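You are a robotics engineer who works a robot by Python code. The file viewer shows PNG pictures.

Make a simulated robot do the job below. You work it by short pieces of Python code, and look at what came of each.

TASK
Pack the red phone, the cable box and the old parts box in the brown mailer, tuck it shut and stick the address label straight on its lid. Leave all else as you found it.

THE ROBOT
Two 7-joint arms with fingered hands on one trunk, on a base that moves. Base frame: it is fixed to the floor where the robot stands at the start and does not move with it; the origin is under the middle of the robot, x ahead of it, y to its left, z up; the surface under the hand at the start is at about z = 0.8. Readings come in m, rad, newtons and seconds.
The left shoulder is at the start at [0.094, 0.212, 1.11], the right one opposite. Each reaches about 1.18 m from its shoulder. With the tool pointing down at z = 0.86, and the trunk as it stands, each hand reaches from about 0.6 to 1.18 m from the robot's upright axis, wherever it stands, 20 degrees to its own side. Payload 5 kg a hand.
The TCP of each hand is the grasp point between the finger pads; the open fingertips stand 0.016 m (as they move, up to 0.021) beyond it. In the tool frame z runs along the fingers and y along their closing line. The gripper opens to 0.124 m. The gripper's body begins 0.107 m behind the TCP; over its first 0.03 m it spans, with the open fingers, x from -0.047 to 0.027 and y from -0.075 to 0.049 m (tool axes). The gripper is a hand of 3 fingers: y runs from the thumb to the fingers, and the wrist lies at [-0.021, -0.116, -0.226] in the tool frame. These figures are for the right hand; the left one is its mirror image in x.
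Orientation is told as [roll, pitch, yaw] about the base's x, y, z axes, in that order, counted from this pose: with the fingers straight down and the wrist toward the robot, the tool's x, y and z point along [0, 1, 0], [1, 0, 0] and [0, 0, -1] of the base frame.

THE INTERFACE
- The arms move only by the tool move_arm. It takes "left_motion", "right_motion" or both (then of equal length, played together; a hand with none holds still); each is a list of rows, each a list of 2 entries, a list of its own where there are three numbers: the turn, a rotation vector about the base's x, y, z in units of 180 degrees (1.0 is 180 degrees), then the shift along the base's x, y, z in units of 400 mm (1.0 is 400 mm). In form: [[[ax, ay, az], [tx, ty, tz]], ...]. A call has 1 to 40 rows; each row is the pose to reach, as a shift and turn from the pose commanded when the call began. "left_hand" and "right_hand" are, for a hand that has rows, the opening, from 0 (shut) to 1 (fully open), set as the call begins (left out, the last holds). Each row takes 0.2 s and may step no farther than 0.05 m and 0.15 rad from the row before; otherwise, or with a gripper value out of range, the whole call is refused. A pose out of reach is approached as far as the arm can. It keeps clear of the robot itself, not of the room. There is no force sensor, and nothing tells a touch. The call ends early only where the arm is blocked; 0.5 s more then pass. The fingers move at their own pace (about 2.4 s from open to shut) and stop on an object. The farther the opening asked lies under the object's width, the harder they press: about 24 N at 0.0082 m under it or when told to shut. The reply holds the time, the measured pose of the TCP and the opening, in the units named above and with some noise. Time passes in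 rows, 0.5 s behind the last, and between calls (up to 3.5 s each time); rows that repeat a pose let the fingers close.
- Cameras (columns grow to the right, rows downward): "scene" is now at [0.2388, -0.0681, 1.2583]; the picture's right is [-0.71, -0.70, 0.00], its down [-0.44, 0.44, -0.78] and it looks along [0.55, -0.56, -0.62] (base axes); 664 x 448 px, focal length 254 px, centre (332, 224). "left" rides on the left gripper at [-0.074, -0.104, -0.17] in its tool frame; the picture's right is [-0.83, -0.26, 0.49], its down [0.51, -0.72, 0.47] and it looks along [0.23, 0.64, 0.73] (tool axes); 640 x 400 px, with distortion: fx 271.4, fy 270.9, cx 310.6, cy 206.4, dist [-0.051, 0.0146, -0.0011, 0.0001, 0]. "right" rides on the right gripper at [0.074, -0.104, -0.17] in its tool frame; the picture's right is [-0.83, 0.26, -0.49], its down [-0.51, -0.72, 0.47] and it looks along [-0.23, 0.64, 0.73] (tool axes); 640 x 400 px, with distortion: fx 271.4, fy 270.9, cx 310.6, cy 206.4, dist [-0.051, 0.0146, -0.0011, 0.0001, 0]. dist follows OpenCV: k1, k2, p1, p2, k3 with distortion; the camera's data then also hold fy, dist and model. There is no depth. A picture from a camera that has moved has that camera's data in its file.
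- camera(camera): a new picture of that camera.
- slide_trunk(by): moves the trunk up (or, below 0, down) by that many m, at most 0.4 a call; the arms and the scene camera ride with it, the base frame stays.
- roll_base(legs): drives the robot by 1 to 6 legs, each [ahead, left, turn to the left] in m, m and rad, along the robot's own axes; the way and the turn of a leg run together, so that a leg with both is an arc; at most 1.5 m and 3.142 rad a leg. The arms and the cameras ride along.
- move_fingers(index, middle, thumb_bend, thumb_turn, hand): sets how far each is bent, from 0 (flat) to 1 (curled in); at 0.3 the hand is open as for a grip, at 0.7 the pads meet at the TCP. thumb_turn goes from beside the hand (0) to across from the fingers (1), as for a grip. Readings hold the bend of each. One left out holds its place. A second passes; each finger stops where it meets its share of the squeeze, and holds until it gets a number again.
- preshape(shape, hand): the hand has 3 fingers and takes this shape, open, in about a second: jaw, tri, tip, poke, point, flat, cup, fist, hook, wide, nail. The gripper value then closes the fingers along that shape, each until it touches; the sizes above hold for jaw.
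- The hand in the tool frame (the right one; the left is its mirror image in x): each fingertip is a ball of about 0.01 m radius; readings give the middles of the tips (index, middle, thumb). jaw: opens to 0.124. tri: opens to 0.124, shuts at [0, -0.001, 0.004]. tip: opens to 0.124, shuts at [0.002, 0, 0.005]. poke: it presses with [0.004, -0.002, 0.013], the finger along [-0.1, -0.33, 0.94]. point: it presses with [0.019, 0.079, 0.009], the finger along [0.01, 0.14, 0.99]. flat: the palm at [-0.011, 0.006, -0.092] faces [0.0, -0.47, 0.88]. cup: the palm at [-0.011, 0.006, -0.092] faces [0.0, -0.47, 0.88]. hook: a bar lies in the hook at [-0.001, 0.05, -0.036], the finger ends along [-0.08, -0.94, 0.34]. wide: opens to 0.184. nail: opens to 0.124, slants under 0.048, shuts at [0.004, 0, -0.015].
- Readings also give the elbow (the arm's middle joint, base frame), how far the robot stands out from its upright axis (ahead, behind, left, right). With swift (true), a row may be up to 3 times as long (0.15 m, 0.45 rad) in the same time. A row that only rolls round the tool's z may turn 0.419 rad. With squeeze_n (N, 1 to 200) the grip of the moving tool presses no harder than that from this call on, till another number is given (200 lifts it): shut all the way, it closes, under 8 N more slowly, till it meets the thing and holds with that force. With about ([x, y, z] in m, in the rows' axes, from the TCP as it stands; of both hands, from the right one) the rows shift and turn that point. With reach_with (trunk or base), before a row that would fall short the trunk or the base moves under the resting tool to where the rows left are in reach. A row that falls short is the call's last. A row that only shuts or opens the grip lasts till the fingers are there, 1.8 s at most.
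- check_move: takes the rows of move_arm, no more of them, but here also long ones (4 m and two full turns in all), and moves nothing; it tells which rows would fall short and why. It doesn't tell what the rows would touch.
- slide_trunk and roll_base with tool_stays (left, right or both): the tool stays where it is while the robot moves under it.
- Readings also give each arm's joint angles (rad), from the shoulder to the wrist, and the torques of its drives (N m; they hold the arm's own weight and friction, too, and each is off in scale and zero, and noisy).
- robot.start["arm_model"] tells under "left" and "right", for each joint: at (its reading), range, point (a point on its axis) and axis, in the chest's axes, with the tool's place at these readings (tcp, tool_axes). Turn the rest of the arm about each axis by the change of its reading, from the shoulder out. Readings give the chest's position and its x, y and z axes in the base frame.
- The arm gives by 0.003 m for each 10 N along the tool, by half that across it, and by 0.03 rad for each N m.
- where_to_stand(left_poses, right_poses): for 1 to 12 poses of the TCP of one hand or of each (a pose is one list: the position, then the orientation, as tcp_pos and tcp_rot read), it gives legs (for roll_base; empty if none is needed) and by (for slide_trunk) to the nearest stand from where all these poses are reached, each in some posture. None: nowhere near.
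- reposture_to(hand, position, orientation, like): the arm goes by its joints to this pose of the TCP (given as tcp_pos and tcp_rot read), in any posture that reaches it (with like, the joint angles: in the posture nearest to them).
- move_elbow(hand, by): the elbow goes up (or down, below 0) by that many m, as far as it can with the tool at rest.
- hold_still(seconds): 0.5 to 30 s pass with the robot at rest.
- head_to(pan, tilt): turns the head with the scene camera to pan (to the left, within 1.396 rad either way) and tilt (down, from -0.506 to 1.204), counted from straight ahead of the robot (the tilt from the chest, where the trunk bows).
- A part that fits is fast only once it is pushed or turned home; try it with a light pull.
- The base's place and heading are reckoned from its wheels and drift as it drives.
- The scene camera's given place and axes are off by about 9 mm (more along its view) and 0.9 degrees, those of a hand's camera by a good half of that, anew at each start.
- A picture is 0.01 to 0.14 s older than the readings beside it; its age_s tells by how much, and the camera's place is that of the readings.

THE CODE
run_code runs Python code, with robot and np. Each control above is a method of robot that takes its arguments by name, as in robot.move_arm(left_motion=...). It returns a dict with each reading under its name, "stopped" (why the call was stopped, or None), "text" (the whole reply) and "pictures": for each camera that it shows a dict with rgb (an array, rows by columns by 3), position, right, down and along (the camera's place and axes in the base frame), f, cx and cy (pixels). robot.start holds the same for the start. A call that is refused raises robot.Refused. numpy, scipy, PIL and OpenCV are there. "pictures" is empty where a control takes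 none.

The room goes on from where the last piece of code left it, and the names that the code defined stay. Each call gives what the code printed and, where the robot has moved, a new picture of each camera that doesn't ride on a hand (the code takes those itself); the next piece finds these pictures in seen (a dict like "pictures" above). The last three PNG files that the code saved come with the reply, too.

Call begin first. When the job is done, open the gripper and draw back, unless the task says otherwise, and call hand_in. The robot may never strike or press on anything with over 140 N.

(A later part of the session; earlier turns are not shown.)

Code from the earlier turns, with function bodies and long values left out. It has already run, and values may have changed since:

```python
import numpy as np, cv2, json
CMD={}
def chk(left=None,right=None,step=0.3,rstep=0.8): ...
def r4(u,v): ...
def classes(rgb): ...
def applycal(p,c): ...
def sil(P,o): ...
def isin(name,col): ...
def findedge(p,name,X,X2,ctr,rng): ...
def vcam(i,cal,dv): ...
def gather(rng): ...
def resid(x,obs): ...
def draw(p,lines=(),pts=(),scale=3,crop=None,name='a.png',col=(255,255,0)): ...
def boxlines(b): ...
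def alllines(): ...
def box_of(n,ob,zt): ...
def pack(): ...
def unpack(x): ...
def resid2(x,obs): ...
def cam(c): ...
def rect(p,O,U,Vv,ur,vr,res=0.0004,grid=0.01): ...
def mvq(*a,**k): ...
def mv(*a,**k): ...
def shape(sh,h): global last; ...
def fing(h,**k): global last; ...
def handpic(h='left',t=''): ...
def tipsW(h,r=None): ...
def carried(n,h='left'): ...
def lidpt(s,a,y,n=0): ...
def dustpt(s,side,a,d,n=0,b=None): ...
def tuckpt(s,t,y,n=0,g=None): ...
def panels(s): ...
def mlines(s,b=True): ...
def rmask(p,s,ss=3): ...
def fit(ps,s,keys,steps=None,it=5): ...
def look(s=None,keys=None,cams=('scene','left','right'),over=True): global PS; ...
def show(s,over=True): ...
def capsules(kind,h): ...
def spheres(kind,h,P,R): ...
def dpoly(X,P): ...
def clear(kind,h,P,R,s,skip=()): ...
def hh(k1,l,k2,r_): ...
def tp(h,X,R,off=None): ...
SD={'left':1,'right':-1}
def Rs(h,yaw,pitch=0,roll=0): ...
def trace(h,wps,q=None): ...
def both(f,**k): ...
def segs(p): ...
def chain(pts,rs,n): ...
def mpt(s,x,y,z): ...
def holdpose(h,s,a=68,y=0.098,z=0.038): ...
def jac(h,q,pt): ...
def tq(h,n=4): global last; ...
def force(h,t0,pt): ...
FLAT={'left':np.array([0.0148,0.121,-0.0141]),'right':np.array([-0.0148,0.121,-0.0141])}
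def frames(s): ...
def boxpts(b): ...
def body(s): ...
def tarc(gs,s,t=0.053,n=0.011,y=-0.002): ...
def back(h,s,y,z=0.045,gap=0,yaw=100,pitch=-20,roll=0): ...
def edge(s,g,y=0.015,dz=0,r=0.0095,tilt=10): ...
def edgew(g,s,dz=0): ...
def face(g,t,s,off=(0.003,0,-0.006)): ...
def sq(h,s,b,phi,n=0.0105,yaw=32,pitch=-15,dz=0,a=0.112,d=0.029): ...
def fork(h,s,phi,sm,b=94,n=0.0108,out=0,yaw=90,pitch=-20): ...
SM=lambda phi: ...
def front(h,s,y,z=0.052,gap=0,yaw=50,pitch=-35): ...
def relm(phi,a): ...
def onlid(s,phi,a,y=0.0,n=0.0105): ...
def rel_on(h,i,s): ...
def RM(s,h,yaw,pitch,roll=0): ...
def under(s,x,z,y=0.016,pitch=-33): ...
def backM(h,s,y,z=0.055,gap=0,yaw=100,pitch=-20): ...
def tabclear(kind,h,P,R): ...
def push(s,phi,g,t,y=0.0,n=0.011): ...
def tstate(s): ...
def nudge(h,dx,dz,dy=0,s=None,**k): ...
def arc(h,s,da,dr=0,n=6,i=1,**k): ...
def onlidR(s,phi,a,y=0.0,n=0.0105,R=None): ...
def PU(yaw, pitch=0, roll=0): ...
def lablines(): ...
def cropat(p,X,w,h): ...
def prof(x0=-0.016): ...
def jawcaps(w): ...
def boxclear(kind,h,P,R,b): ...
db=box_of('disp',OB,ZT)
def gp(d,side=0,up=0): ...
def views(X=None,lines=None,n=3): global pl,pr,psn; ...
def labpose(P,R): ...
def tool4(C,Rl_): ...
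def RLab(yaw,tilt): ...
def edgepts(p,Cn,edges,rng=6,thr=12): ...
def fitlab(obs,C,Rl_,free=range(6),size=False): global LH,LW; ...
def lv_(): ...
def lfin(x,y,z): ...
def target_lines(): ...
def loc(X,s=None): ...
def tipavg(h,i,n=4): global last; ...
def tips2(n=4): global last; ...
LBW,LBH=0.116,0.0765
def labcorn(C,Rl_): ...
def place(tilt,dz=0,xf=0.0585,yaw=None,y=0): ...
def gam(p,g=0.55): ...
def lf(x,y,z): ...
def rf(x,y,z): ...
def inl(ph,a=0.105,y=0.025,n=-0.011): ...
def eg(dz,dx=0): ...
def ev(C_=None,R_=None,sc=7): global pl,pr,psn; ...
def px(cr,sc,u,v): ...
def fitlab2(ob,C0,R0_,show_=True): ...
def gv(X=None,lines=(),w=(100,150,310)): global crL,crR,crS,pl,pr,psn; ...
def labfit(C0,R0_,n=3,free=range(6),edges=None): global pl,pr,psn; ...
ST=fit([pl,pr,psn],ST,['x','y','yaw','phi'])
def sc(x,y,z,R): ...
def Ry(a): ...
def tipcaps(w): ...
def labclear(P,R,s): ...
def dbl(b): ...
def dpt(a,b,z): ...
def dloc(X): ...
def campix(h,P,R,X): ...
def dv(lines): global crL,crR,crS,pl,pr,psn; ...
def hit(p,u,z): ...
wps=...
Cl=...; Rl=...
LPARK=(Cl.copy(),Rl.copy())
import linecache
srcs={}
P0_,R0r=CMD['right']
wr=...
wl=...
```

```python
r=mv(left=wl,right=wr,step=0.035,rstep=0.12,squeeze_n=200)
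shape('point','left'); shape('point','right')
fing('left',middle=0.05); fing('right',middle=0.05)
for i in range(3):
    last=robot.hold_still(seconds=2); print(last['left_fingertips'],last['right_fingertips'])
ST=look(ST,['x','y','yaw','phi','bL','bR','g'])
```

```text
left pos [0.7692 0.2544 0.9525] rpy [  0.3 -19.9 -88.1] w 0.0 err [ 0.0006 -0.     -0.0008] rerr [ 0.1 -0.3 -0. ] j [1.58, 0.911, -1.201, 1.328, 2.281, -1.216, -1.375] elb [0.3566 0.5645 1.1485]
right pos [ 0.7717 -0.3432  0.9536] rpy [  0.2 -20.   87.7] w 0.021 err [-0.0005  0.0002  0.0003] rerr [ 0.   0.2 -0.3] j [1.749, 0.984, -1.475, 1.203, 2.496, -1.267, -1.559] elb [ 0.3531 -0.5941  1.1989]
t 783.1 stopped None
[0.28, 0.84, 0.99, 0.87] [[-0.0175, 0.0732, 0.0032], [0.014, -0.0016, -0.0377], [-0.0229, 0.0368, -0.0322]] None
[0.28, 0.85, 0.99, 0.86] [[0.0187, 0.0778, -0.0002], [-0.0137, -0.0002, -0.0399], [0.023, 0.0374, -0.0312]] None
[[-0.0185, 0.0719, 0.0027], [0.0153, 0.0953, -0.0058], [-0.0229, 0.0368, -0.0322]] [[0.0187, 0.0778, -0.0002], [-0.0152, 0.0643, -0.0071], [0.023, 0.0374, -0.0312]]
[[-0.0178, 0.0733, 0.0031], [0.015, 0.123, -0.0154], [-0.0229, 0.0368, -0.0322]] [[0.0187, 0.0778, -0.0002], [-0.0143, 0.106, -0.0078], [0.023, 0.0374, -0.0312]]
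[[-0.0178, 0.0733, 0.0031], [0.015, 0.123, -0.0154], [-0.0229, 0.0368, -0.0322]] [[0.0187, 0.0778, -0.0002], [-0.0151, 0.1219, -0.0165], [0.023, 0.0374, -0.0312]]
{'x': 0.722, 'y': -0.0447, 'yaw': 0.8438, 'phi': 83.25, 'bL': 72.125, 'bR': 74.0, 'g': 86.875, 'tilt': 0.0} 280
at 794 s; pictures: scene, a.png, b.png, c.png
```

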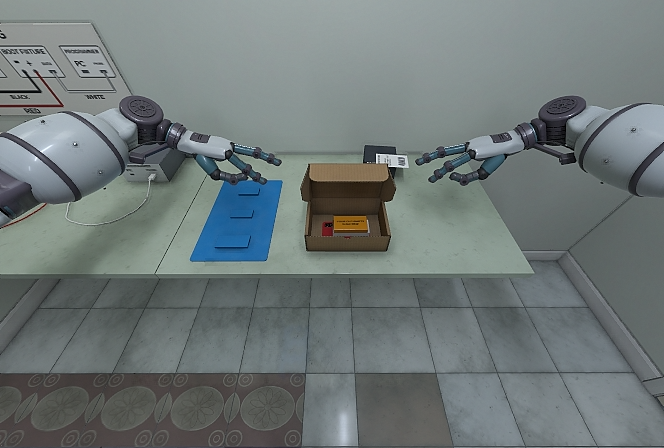

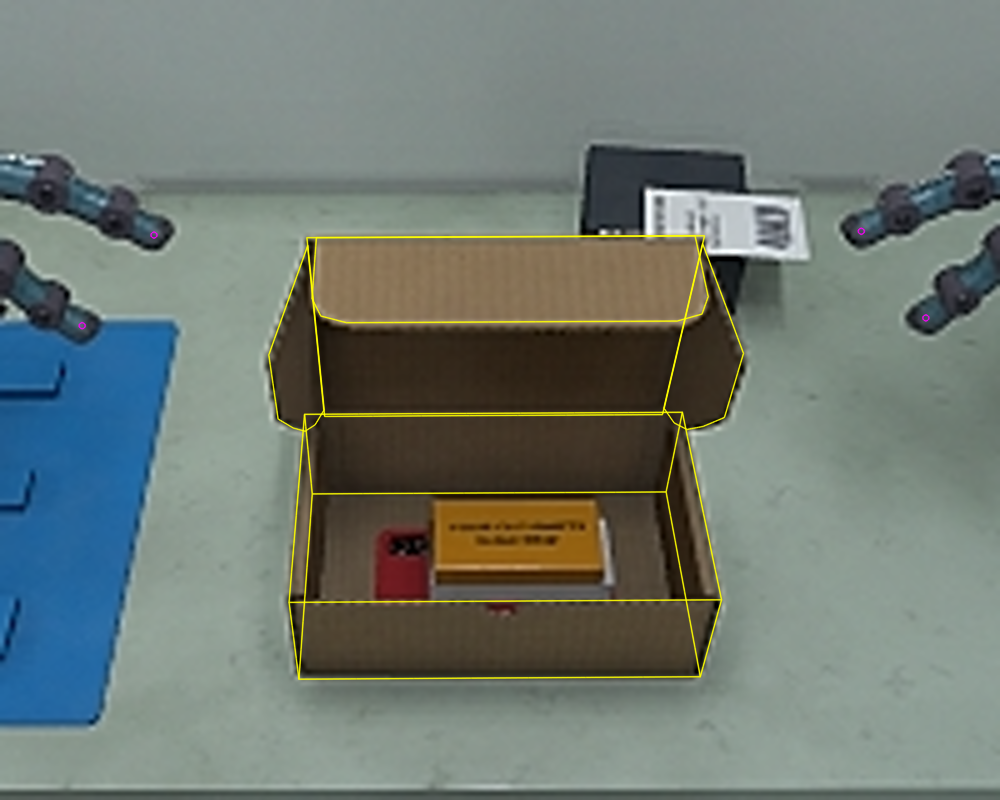

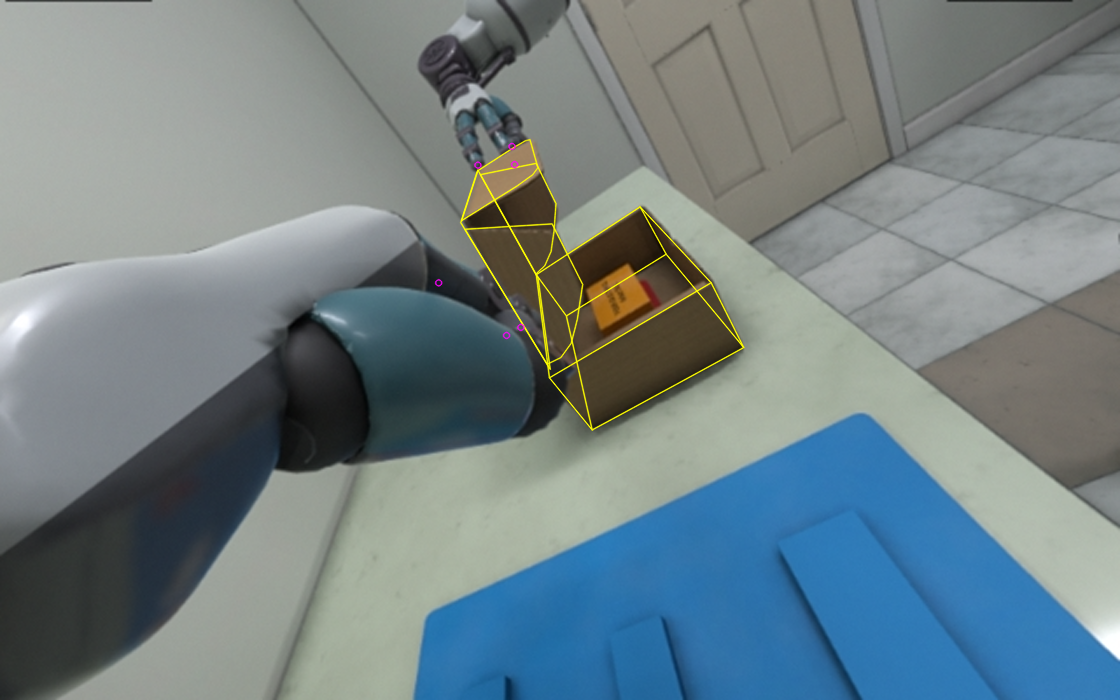

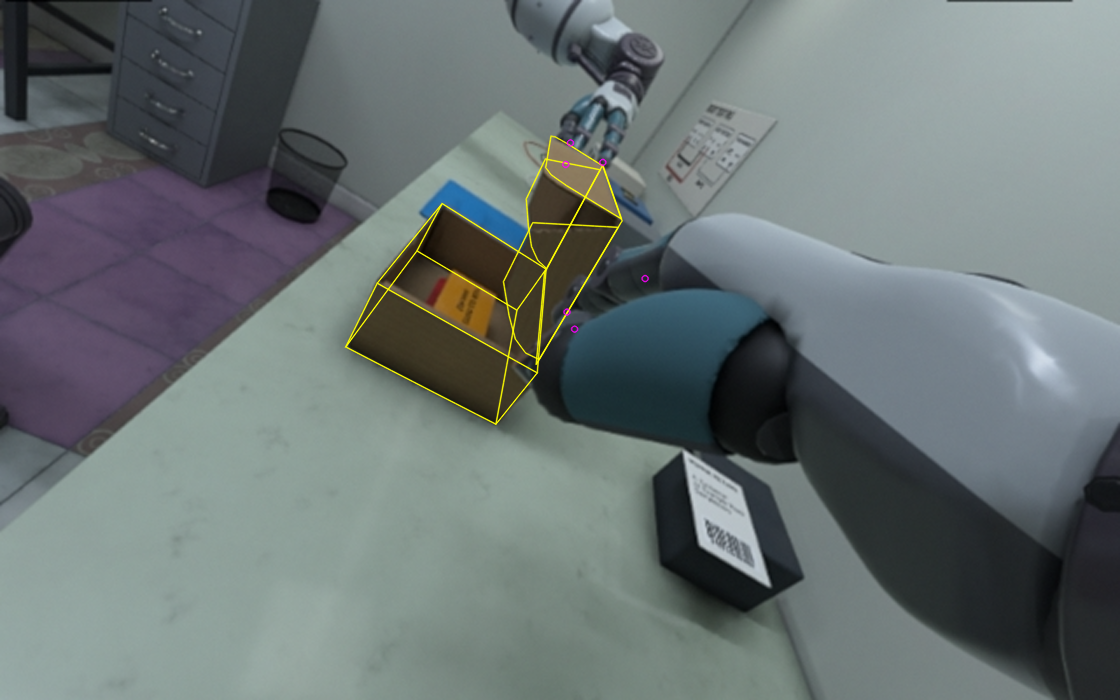

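```python
FT={h:last[h+'_fingertips'] for h in('left','right')}
S1q=dict(ST,x=0.723,yaw=0.6,phi=83)
SM=lambda phi:np.interp(phi,[25,40,60,78,85],[0.095,0.105,0.118,0.131,0.134])
for h in FT:
    print(h,[fork(h,S1q,phi,SM(phi))[1] for phi in(83,72,64,55,45,30)])
    print(clear('fork',h,*fork(h,S1q,83,0.132,n=0.016,out=0.05)[0],S1q),clear('fork',h,*fork(h,S1q,83,0.132,n=0.016,out=0.015)[0],S1q))
both(lambda h:[fork(h,S1q,83,0.132,n=0.017,out=0.05)[0],fork(h,S1q,83,0.132,n=0.017,out=0.015)[0]],step=0.012,quiet=True)
both(lambda h:[fork(h,S1q,83,0.132,n=0.015,out=0.002)[0],fork(h,S1q,82,0.133,n=0.012)[0]]+[fork(h,S1q,phi,SM(phi))[0] for phi in(79,76,72,68,64)],step=0.003,hold=1)
s=look(dict(ST,phi=65,bL=91,bR=91),['x','y','yaw','phi','bL','bR','tilt'])
```

```text
left [(np.float64(0.0259), np.float64(0.103), 0.0736), (np.float64(0.031), np.float64(0.1041), 0.0733), (np.float64(0.0338), np.float64(0.1044), 0.0731), (np.float64(0.0358), np.float64(0.1054), 0.0729), (np.float64(0.0367), np.float64(0.1071), 0.0729), (np.float64(0.0354), np.float64(0.1095), 0.073)]
{'lid': (15, 'mid2'), 'L': (15, 'mid2'), 'T': (22, 'mid2')} {'lid': (5, 'mid2'), 'L': (2, 'idx2'), 'T': (7, 'mid1')}
right [(np.float64(0.0265), np.float64(0.1071), -0.0781), (np.float64(0.0307), np.float64(0.1082), -0.0778), (np.float64(0.0329), np.float64(0.1084), -0.0776), (np.float64(0.0343), np.float64(0.1092), -0.0775), (np.float64(0.0346), np.float64(0.1107), -0.0775), (np.float64(0.0324), np.float64(0.1124), -0.0777)]
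{'lid': (17, 'mid2'), 'R': (17, 'mid2'), 'T': (25, 'mid2')} {'lid': (5, 'mid2'), 'R': (5, 'mid1'), 'T': (8, 'mid1')}
left pos [0.7363 0.1403 0.9277] rpy [  0.3 -19.9 -89.2] w 0.035 err [ 0.      0.0015 -0.0006] rerr [ 0.1 -0.3  0.3] j [1.553, 0.857, -1.251, 1.51, 2.201, -1.03, -1.241] elb [0.372  0.5472 1.1292]
right pos [ 0.7408 -0.2317  0.9278] rpy [  0.1 -20.   90.4] w 0.0357 err [ 0.0007 -0.0006  0.0001] rerr [-0.   0.1 -0.1] j [1.724, 0.956, -1.51, 1.419, 2.45, -1.079, -1.471] elb [ 0.3613 -0.5802  1.1838]
t 801.6 stopped None
{'x': 0.718, 'y': -0.0455, 'yaw': 0.8438, 'phi': 58.5, 'bL': 91.625, 'bR': 94.125, 'g': 86.875, 'tilt': 0.0} 908
at 802 s; pictures: scene, a.png, b.png, c.png
```

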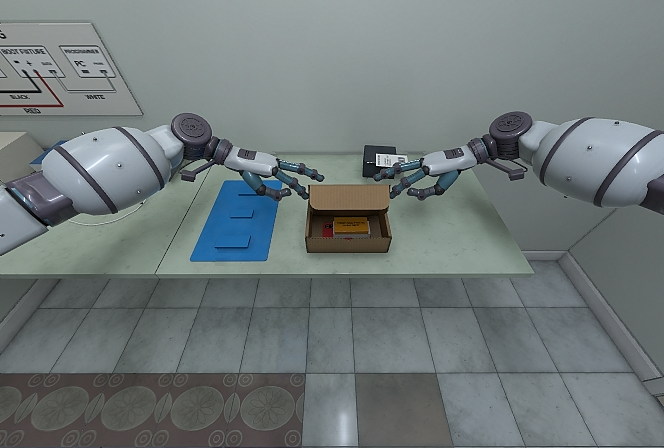

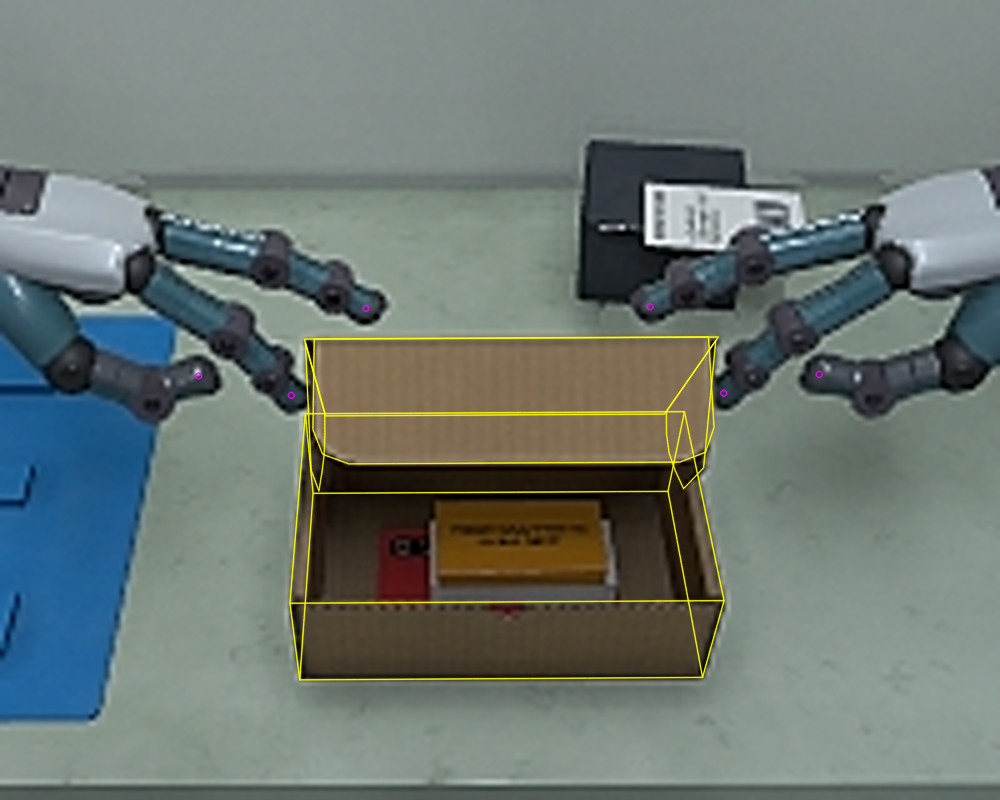

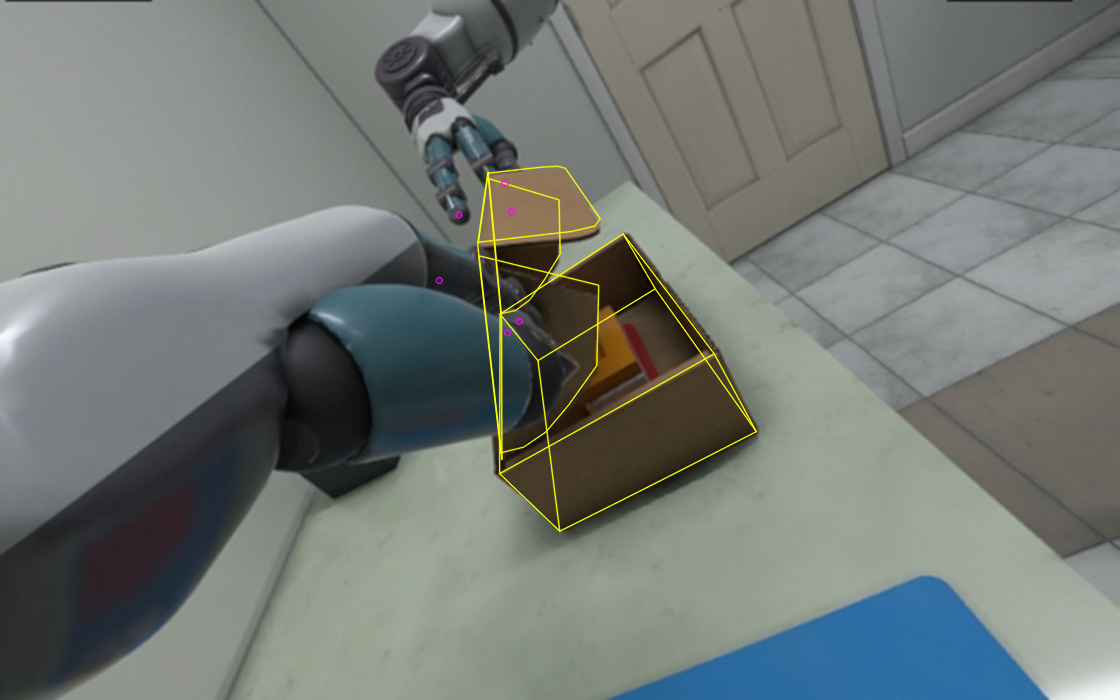

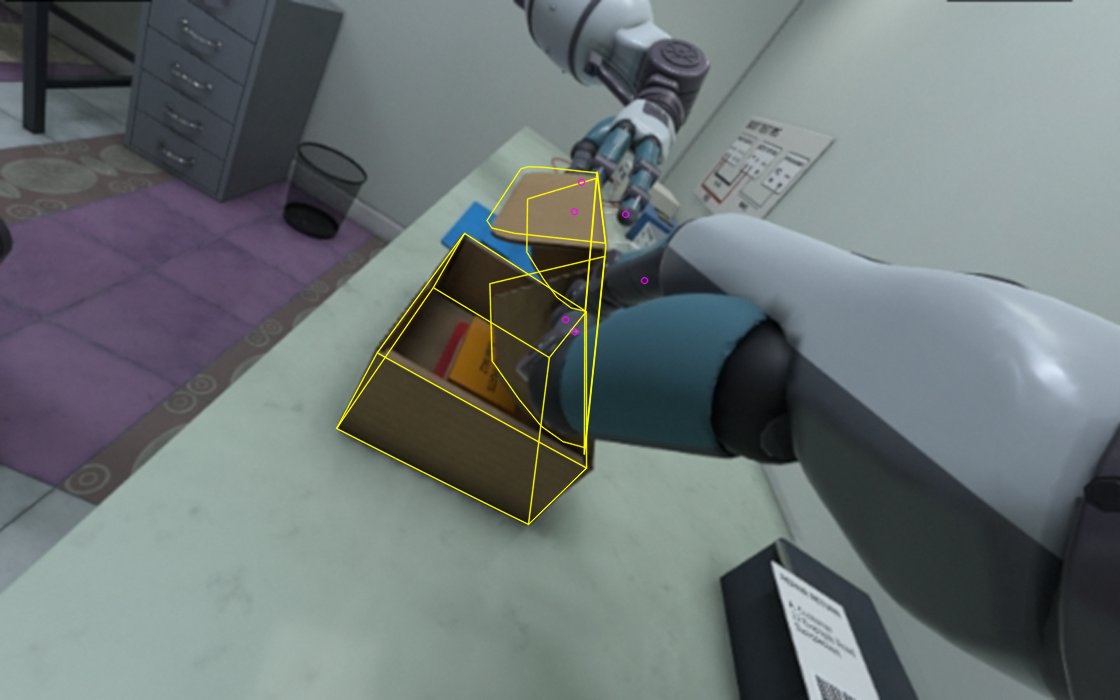

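```python
ST=dict(s)
def arcw(h,s,da,dr=0,n=6,i=0,out=0):
    C,ex,ey,ez,H,es,en=frames(s); M=tipsW(h)[i]; d=M-H; a,b=-(d@ex),d@ez; r0=np.hypot(a,b); a0=np.arctan2(b,a); P,R=CMD[h]; W_=[]
    for f in np.linspace(0,1,n+1)[1:]:
        r1=r0+dr*f; a1=a0+np.radians(da)*f; W_.append((P+(-r1*np.cos(a1)+a)*ex+(r1*np.sin(a1)-b)*ez+SD[h]*out*f*ey,R))
    print(h,'r %.4f ang %.1f y %.4f'%(r0,np.degrees(a0),d@ey))
    return W_
both(lambda h:arcw(h,ST,-17,-0.001),step=0.003,hold=1)
s=look(dict(ST,phi=42,g=80),['x','y','yaw','phi','g','tilt'])
```

```text
left r 0.1071 ang 48.8 y 0.1153
right r 0.1077 ang 48.8 y -0.1159
left pos [0.7161 0.1386 0.9029] rpy [  0.1 -20.  -89. ] w 0.0356 err [-0.0006  0.0001 -0.0008] rerr [ 0.  -0.1  0.5] j [1.52, 0.881, -1.272, 1.552, 2.203, -0.984, -1.262] elb [0.3616 0.5558 1.1255]
right pos [ 0.7206 -0.2323  0.9026] rpy [  0.1 -20.   90.4] w 0.0361 err [ 0.0003 -0.0009 -0.0003] rerr [-0.   0.1 -0.1] j [1.691, 0.983, -1.524, 1.464, 2.454, -1.038, -1.496] elb [ 0.3516 -0.5893  1.1795]
t 804.4 stopped None
{'x': 0.716, 'y': -0.045, 'yaw': 1.2188, 'phi': 44.5, 'bL': 91.625, 'bR': 94.125, 'g': 91.875, 'tilt': 0.0} 483
at 804 s; pictures: scene, a.png, b.png, c.png
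```

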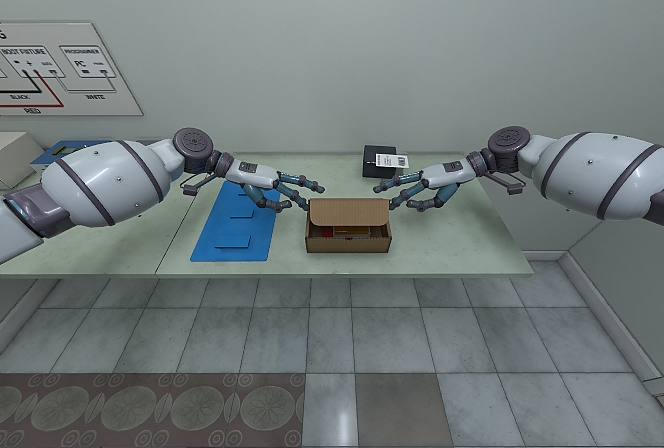

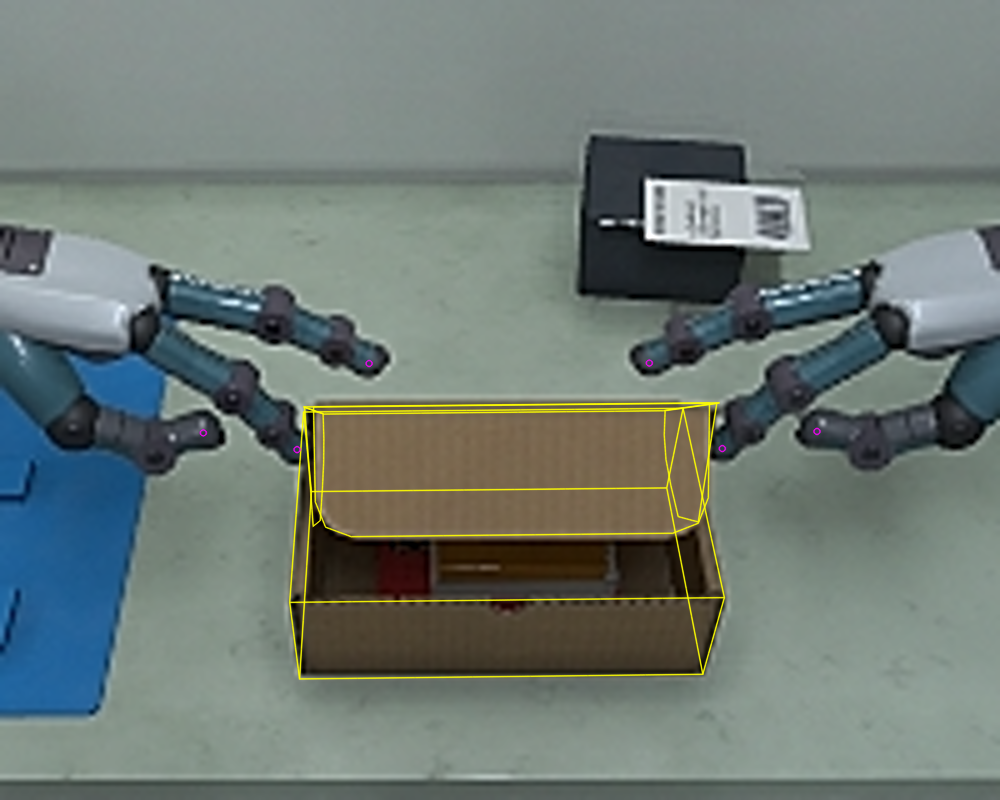

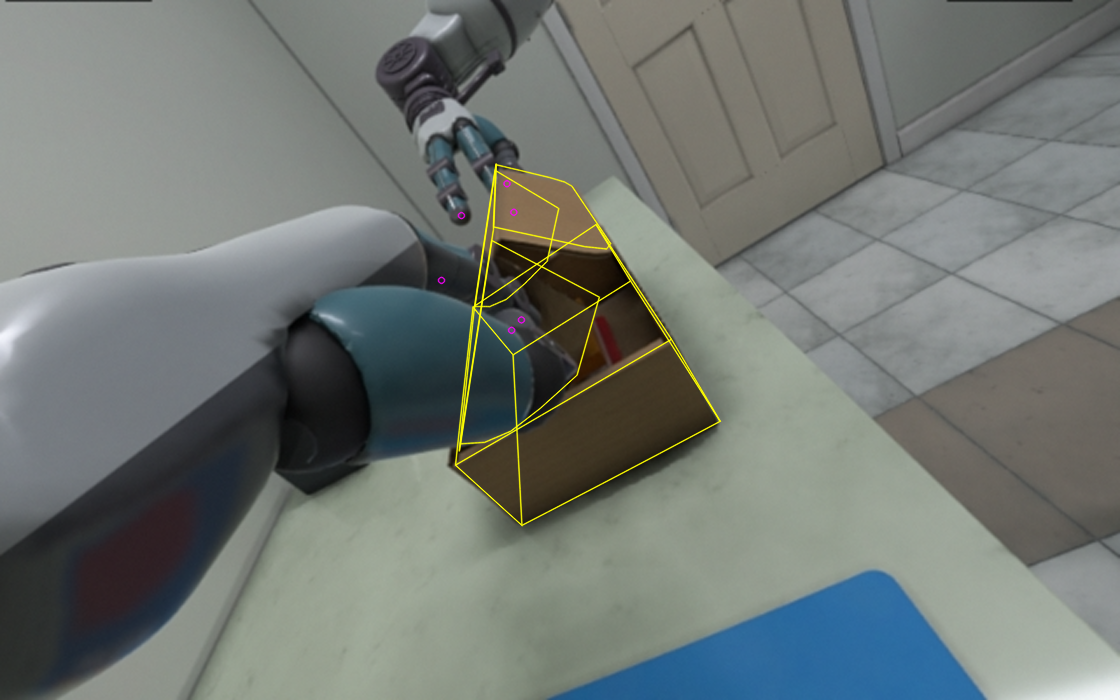

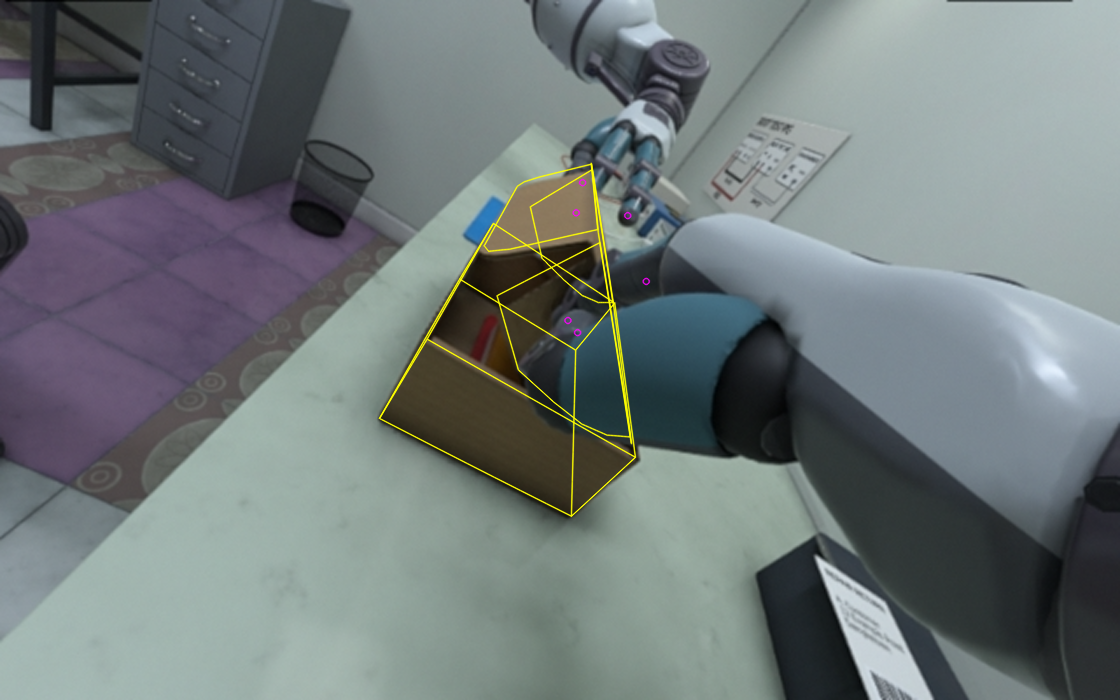

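```python
ST=dict(s,phi=42.5,g=87,bL=90,bR=90)
both(lambda h:arcw(h,ST,-16,0.0),step=0.003,hold=1)
s=look(dict(ST,phi=27),['x','y','yaw','phi','g'])
```

```text
left r 0.1041 ang 32.6 y 0.1126
right r 0.1059 ang 31.8 y -0.1167
left pos [0.7048 0.1383 0.8772] rpy [ -0.  -20.  -89.1] w 0.0363 err [ 0.0002  0.     -0.0001] rerr [0.  0.  0.3] j [1.475, 0.885, -1.267, 1.562, 2.189, -0.963, -1.286] elb [0.3483 0.5614 1.1109]
right pos [ 0.7092 -0.2318  0.8765] rpy [  0.1 -20.   90.4] w 0.0366 err [ 0.0008 -0.0001  0.0006] rerr [-0.   0.1 -0.1] j [1.656, 0.991, -1.534, 1.475, 2.457, -1.009, -1.532] elb [ 0.3435 -0.5965  1.168 ]
t 807.5 stopped None
{'x': 0.7193, 'y': -0.047, 'yaw': 0.375, 'phi': 36.0, 'bL': 90.0, 'bR': 90.0, 'g': 88.875, 'tilt': 0.0} 376
at 807 s; pictures: scene, a.png, b.png, c.png
```

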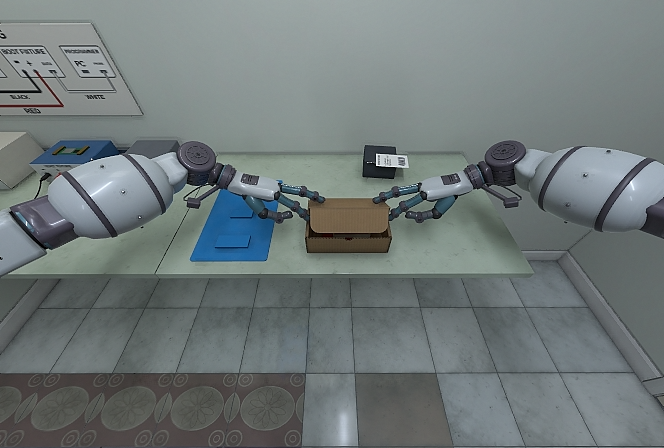

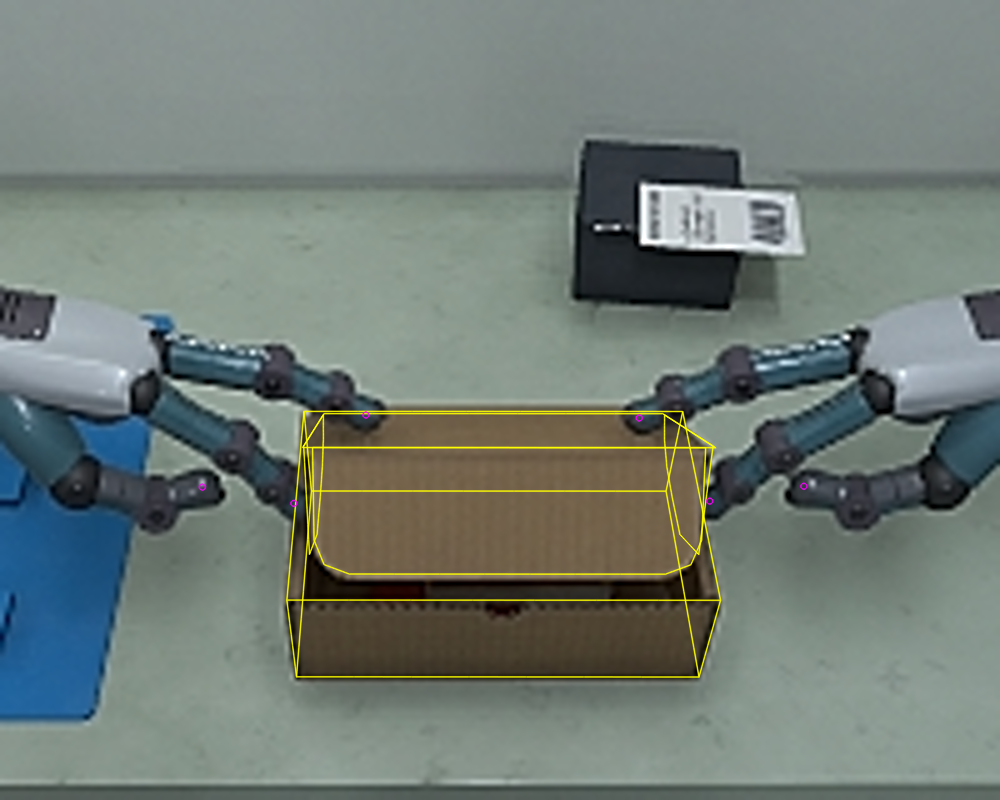

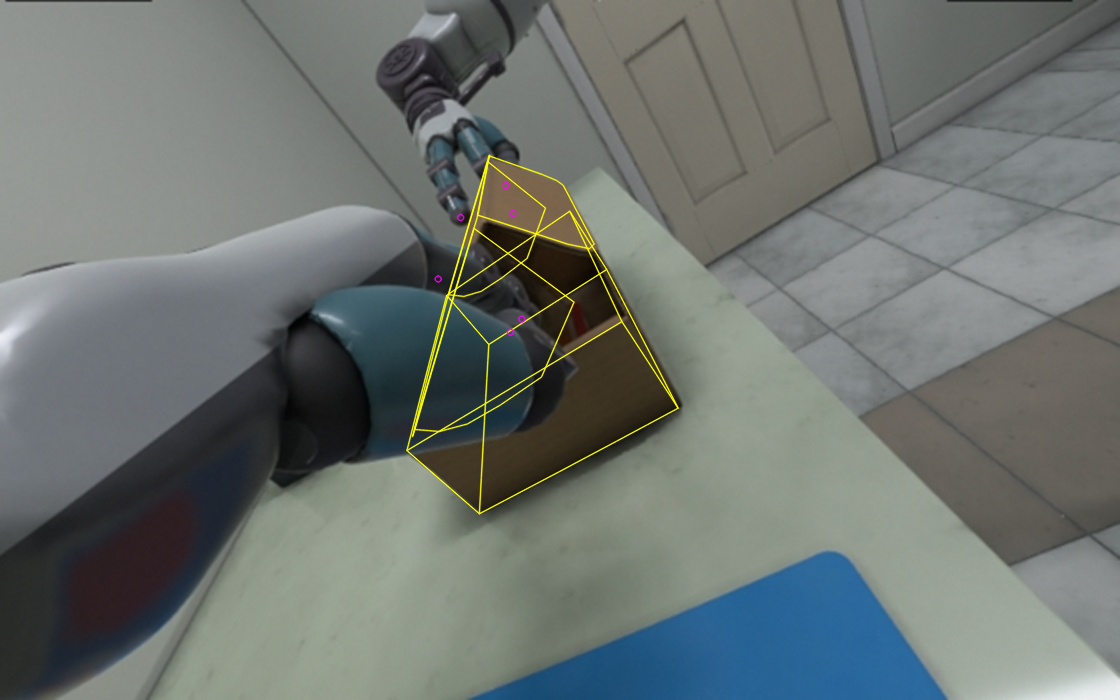

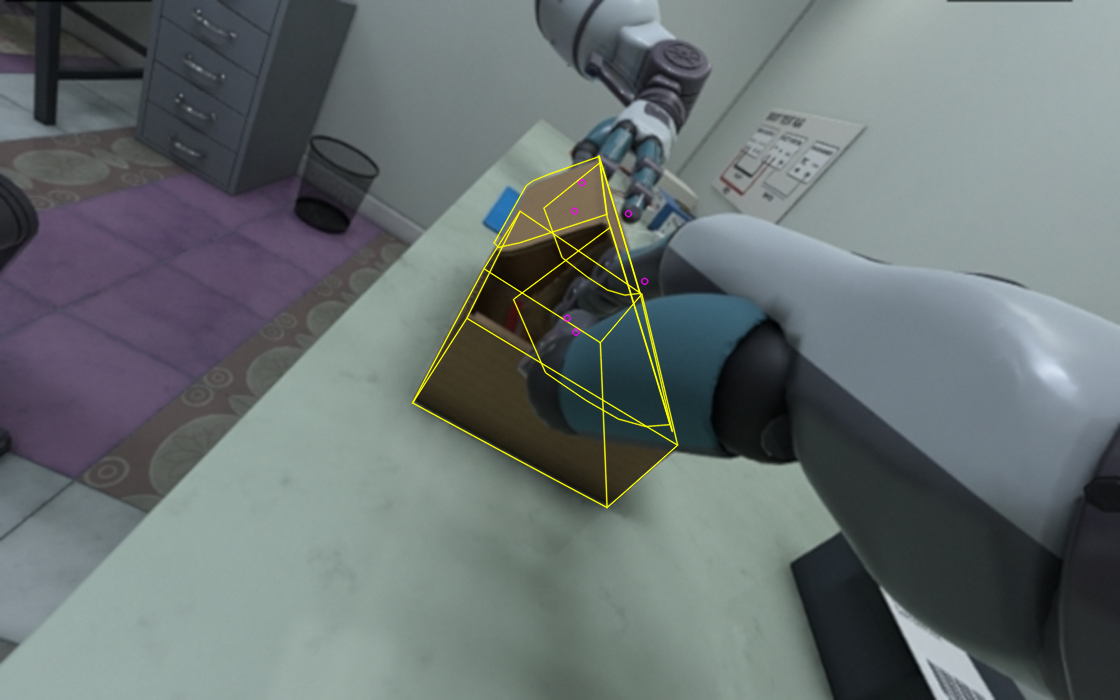

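```python
ST=dict(s,x=0.7175,y=-0.046,yaw=0.7,phi=35)
both(lambda h:arcw(h,ST,-8.5,0.0,i=1,out=0.007),step=0.003,hold=2)
print([loc(t) for t in tipsW('left')[:2]],[loc(t) for t in tipsW('right')[:2]])
s1=look(dict(ST,phi=27),['x','y','yaw','phi','g'],over=False)
both(lambda h:arcw(h,s1,30,0.0,i=1,out=0.008),step=0.005,hold=3)
s=look(dict(s1,phi=40),['x','y','yaw','phi','g'])
```

```text
left r 0.0939 ang 43.2 y 0.0738
right r 0.0919 ang 41.9 y -0.0756
left pos [0.6943 0.1462 0.8653] rpy [  0.1 -20.1 -89.4] w 0.0369 err [-0.0015  0.001  -0.0012] rerr [-0.1 -0.1  0. ] j [1.449, 0.901, -1.26, 1.573, 2.192, -0.96, -1.307] elb [0.3417 0.5647 1.1098]
right pos [ 0.7004 -0.2389  0.8641] rpy [  0.1 -20.   90.3] w 0.0374 err [ 0.0002 -0.0001 -0.001 ] rerr [-0.   0.1 -0.3] j [1.634, 1.005, -1.529, 1.485, 2.456, -1.004, -1.55] elb [ 0.3394 -0.6004  1.1653]
t 809.6 stopped None
[array([-0.0402,  0.1211,  0.0916]), array([-0.0032,  0.0841,  0.1213])] [array([-0.037 , -0.1194,  0.0908]), array([-0.0036, -0.0826,  0.1205])]
{'x': 0.7165, 'y': -0.046, 'yaw': 1.45, 'phi': 26.75, 'bL': 90.0, 'bR': 90.0, 'g': 90.75, 'tilt': 0.0} 359
left r 0.0896 ang 33.7 y 0.0841
right r 0.0914 ang 32.4 y -0.0826
left pos [0.7303 0.154  0.8965] rpy [  0.2 -20.  -89.4] w 0.0368 err [-0.0001 -0.     -0.0006] rerr [ 0.  -0.2  0. ] j [1.508, 0.866, -1.251, 1.487, 2.213, -1.031, -1.306] elb [0.3641 0.5515 1.1202]
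right pos [ 0.7358 -0.2466  0.8965] rpy [  0.1 -19.9  90.2] w 0.0375 err [ 0.0006 -0.0007 -0.0006] rerr [-0.1  0.1 -0.3] j [1.686, 0.963, -1.515, 1.396, 2.461, -1.079, -1.529] elb [ 0.3577 -0.5852  1.1783]
t 812.9 stopped None
{'x': 0.7165, 'y': -0.046, 'yaw': 1.825, 'phi': 38.5, 'bL': 90.0, 'bR': 90.0, 'g': 92.0, 'tilt': 0.0} 781
at 813 s; pictures: scene, a.png, b.png, c.png
```

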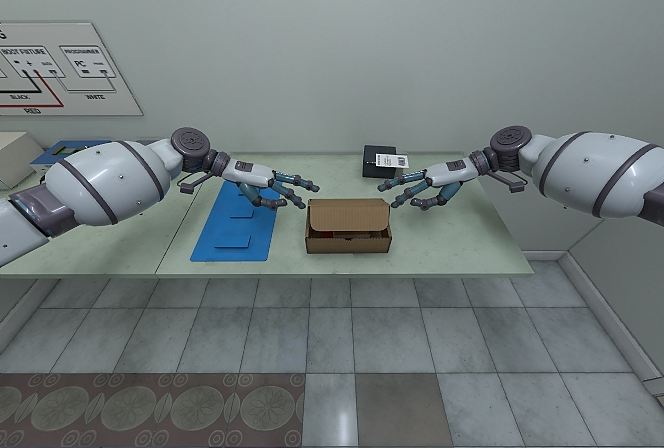

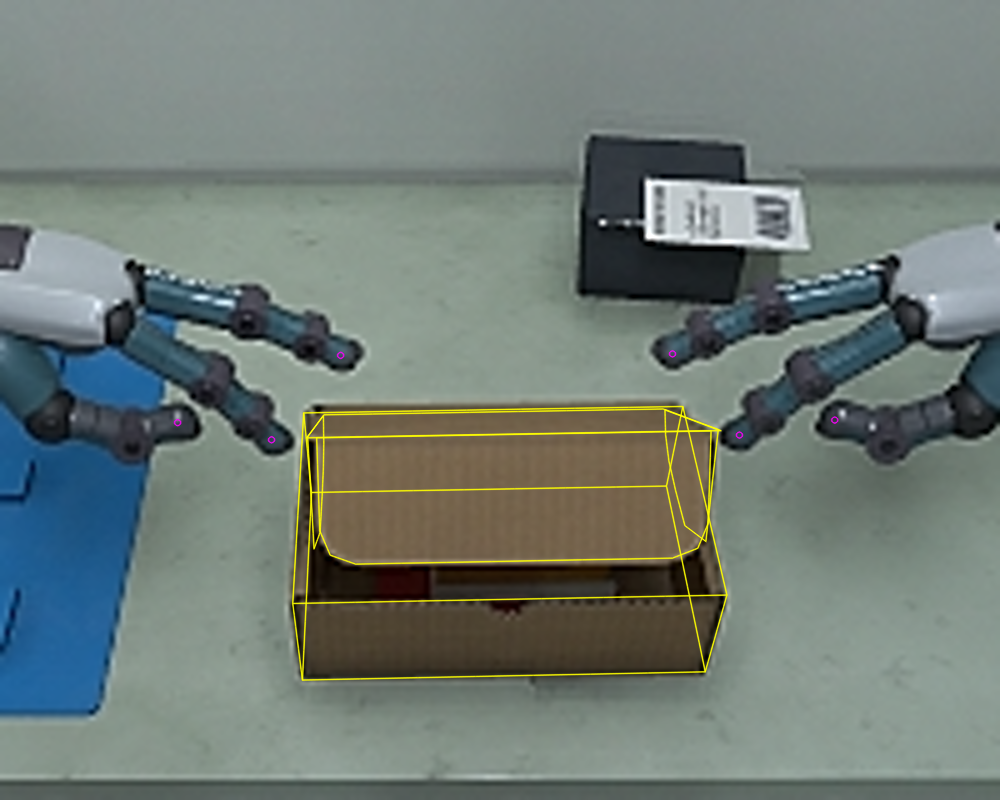

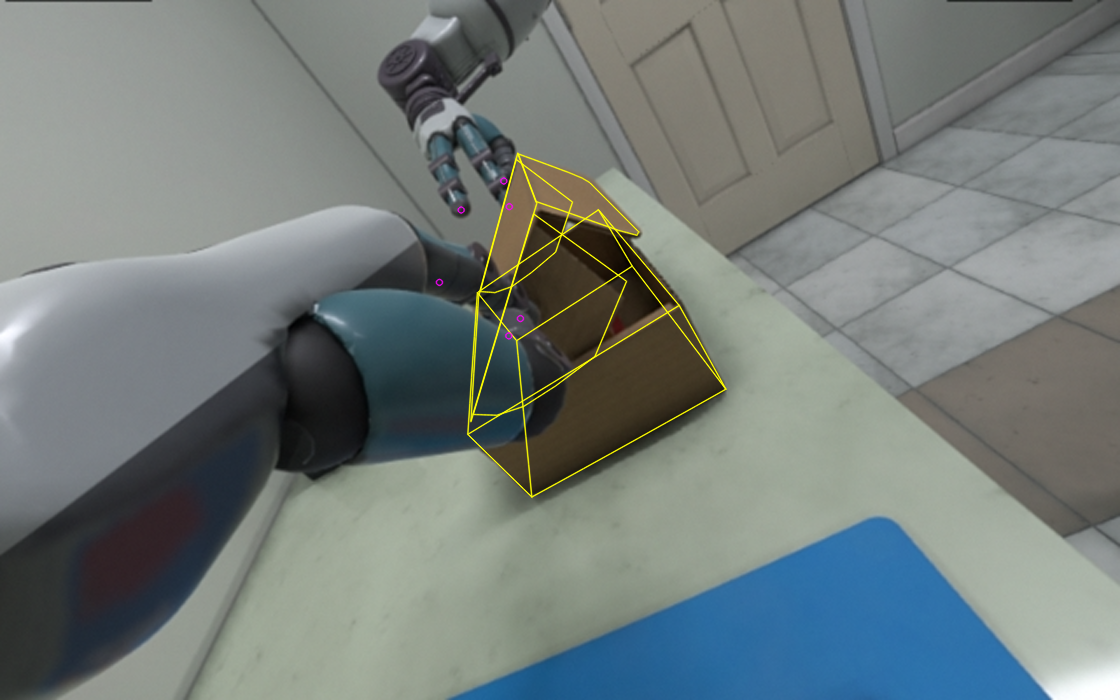

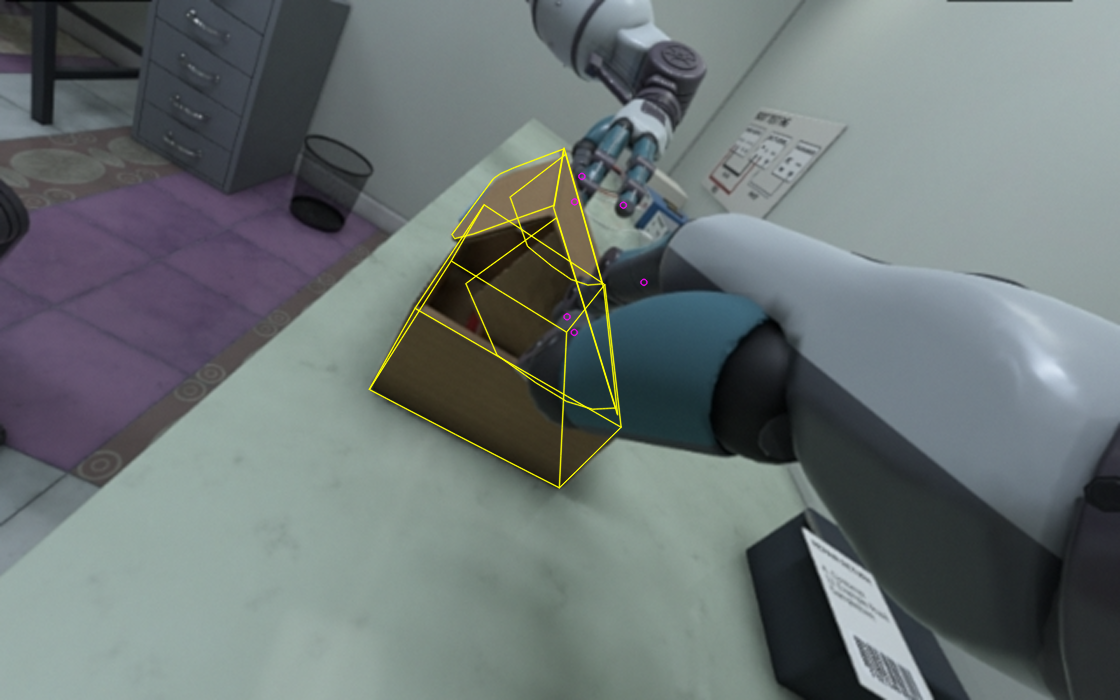

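```python
ST=dict(s,yaw=1.4); S0=dict(ST,g=90)
lb2=[LPARK[0][0],LPARK[0][1],np.radians(83.6),LBW,LBH,0.872,0.876]
PL_,RL_=CMD['left']; PR_,RR_=CMD['right']
mv(left=(PL_+np.array([0,0.06,0.06]),RL_),right=(PR_+np.array([0.0,-0.06,0.06]),RR_),step=0.02,quiet=True)
shape('point','right')
wl=[(np.array([0.66,0.24,0.98]),Rs('left',65,-20)),(np.array([0.58,0.18,0.97]),Rs('left',40,-22))]
wr=[backM('right',S0,-0.13,0.17,0.02,98,-15),backM('right',S0,0.0,0.15,0.02,102,-15)]
RP=RM(S0,'left',20,-25)
wl2=[tp('left',mpt(S0,-0.14,0.03,0.14),RP,FLAT['left']),push(S0,38.5,90,0.049,n=0.03),push(S0,38.5,90,0.049,n=0.016)]
wr2=[backM('right',S0,0.0,0.058,0.012,102,-15),backM('right',S0,0.0,0.058,0.004,102,-15),backM('right',S0,0.0,0.058,0.001,102,-15)]
trace('left',wl+wl2); trace('right',wr+wr2)
for a,b in zip(wl+wl2,wr+wr2): print(hh('flat',a,'fork',b),clear('flat','left',*a,S0),clear('point','right',*b,S0),boxclear('fork','right',*b,lb2),tabclear('flat','left',*a))
print(last['right_fingertips'])
```

```text
left [ 1.53  1.25 -1.26  1.91  2.08 -0.68 -0.86] marg 0.6 0.0 0.0
left [ 1.01  1.3  -0.84  2.35  0.83 -0.59  0.48] marg 0.16 0.0 0.0
left [ 0.63  0.69 -1.03  2.49 -0.33 -1.26  0.96] marg 0.02 0.0071 0.006
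left [ 0.72  0.61 -1.02  2.42 -0.25 -1.28  0.92] marg 0.1 0.0 0.0
left [ 0.73  0.61 -1.02  2.38 -0.25 -1.25  0.93] marg 0.13 0.0 0.0
right [ 1.83  0.63 -1.53  0.83  2.42 -1.45 -1.65] marg 0.44 0.0 0.0
right [ 1.81  0.48 -1.54  0.86  2.4  -1.36 -1.6 ] marg 0.46 0.0 0.0
right [ 1.71  0.44 -1.55  0.77  2.4  -1.33 -1.71] marg 0.47 0.0 0.0
right [ 1.71  0.47 -1.55  0.82  2.39 -1.3  -1.69] marg 0.47 0.0 0.0
right [ 1.71  0.47 -1.55  0.84  2.39 -1.3  -1.68] marg 0.47 0.0 0.0
(287, 'mid2', 'mid2') {} {} (144, 'th0') (238, 'mid2')
(198, 'mid2', 'mid2') {} {} (136, 'th0') (232, 'mid2')
(230, 'mid2', 'idx0') {} {'lid': (13, 'idx1'), 'wB': (11, 'idx2')} (100, 'th0') (130, 'mid2')
(172, 'mid2', 'idx0') {'T': (18, 'mid2')} {'lid': (5, 'idx1'), 'wR': (25, 'th0'), 'wB': (3, 'idx2')} (103, 'wrist') (132, 'mid2')
(157, 'mid2', 'idx0') {'T': (4, 'mid2')} {'lid': (2, 'idx1'), 'R': (24, 'th0'), 'wR': (22, 'th0'), 'wB': (0, 'idx2')} (104, 'wrist') (123, 'mid2')
[[0.0182, 0.0767, -0.0001], [-0.0128, -0.0091, -0.0695], [0.023, 0.0374, -0.0312]]
at 815 s; pictures: scene
```

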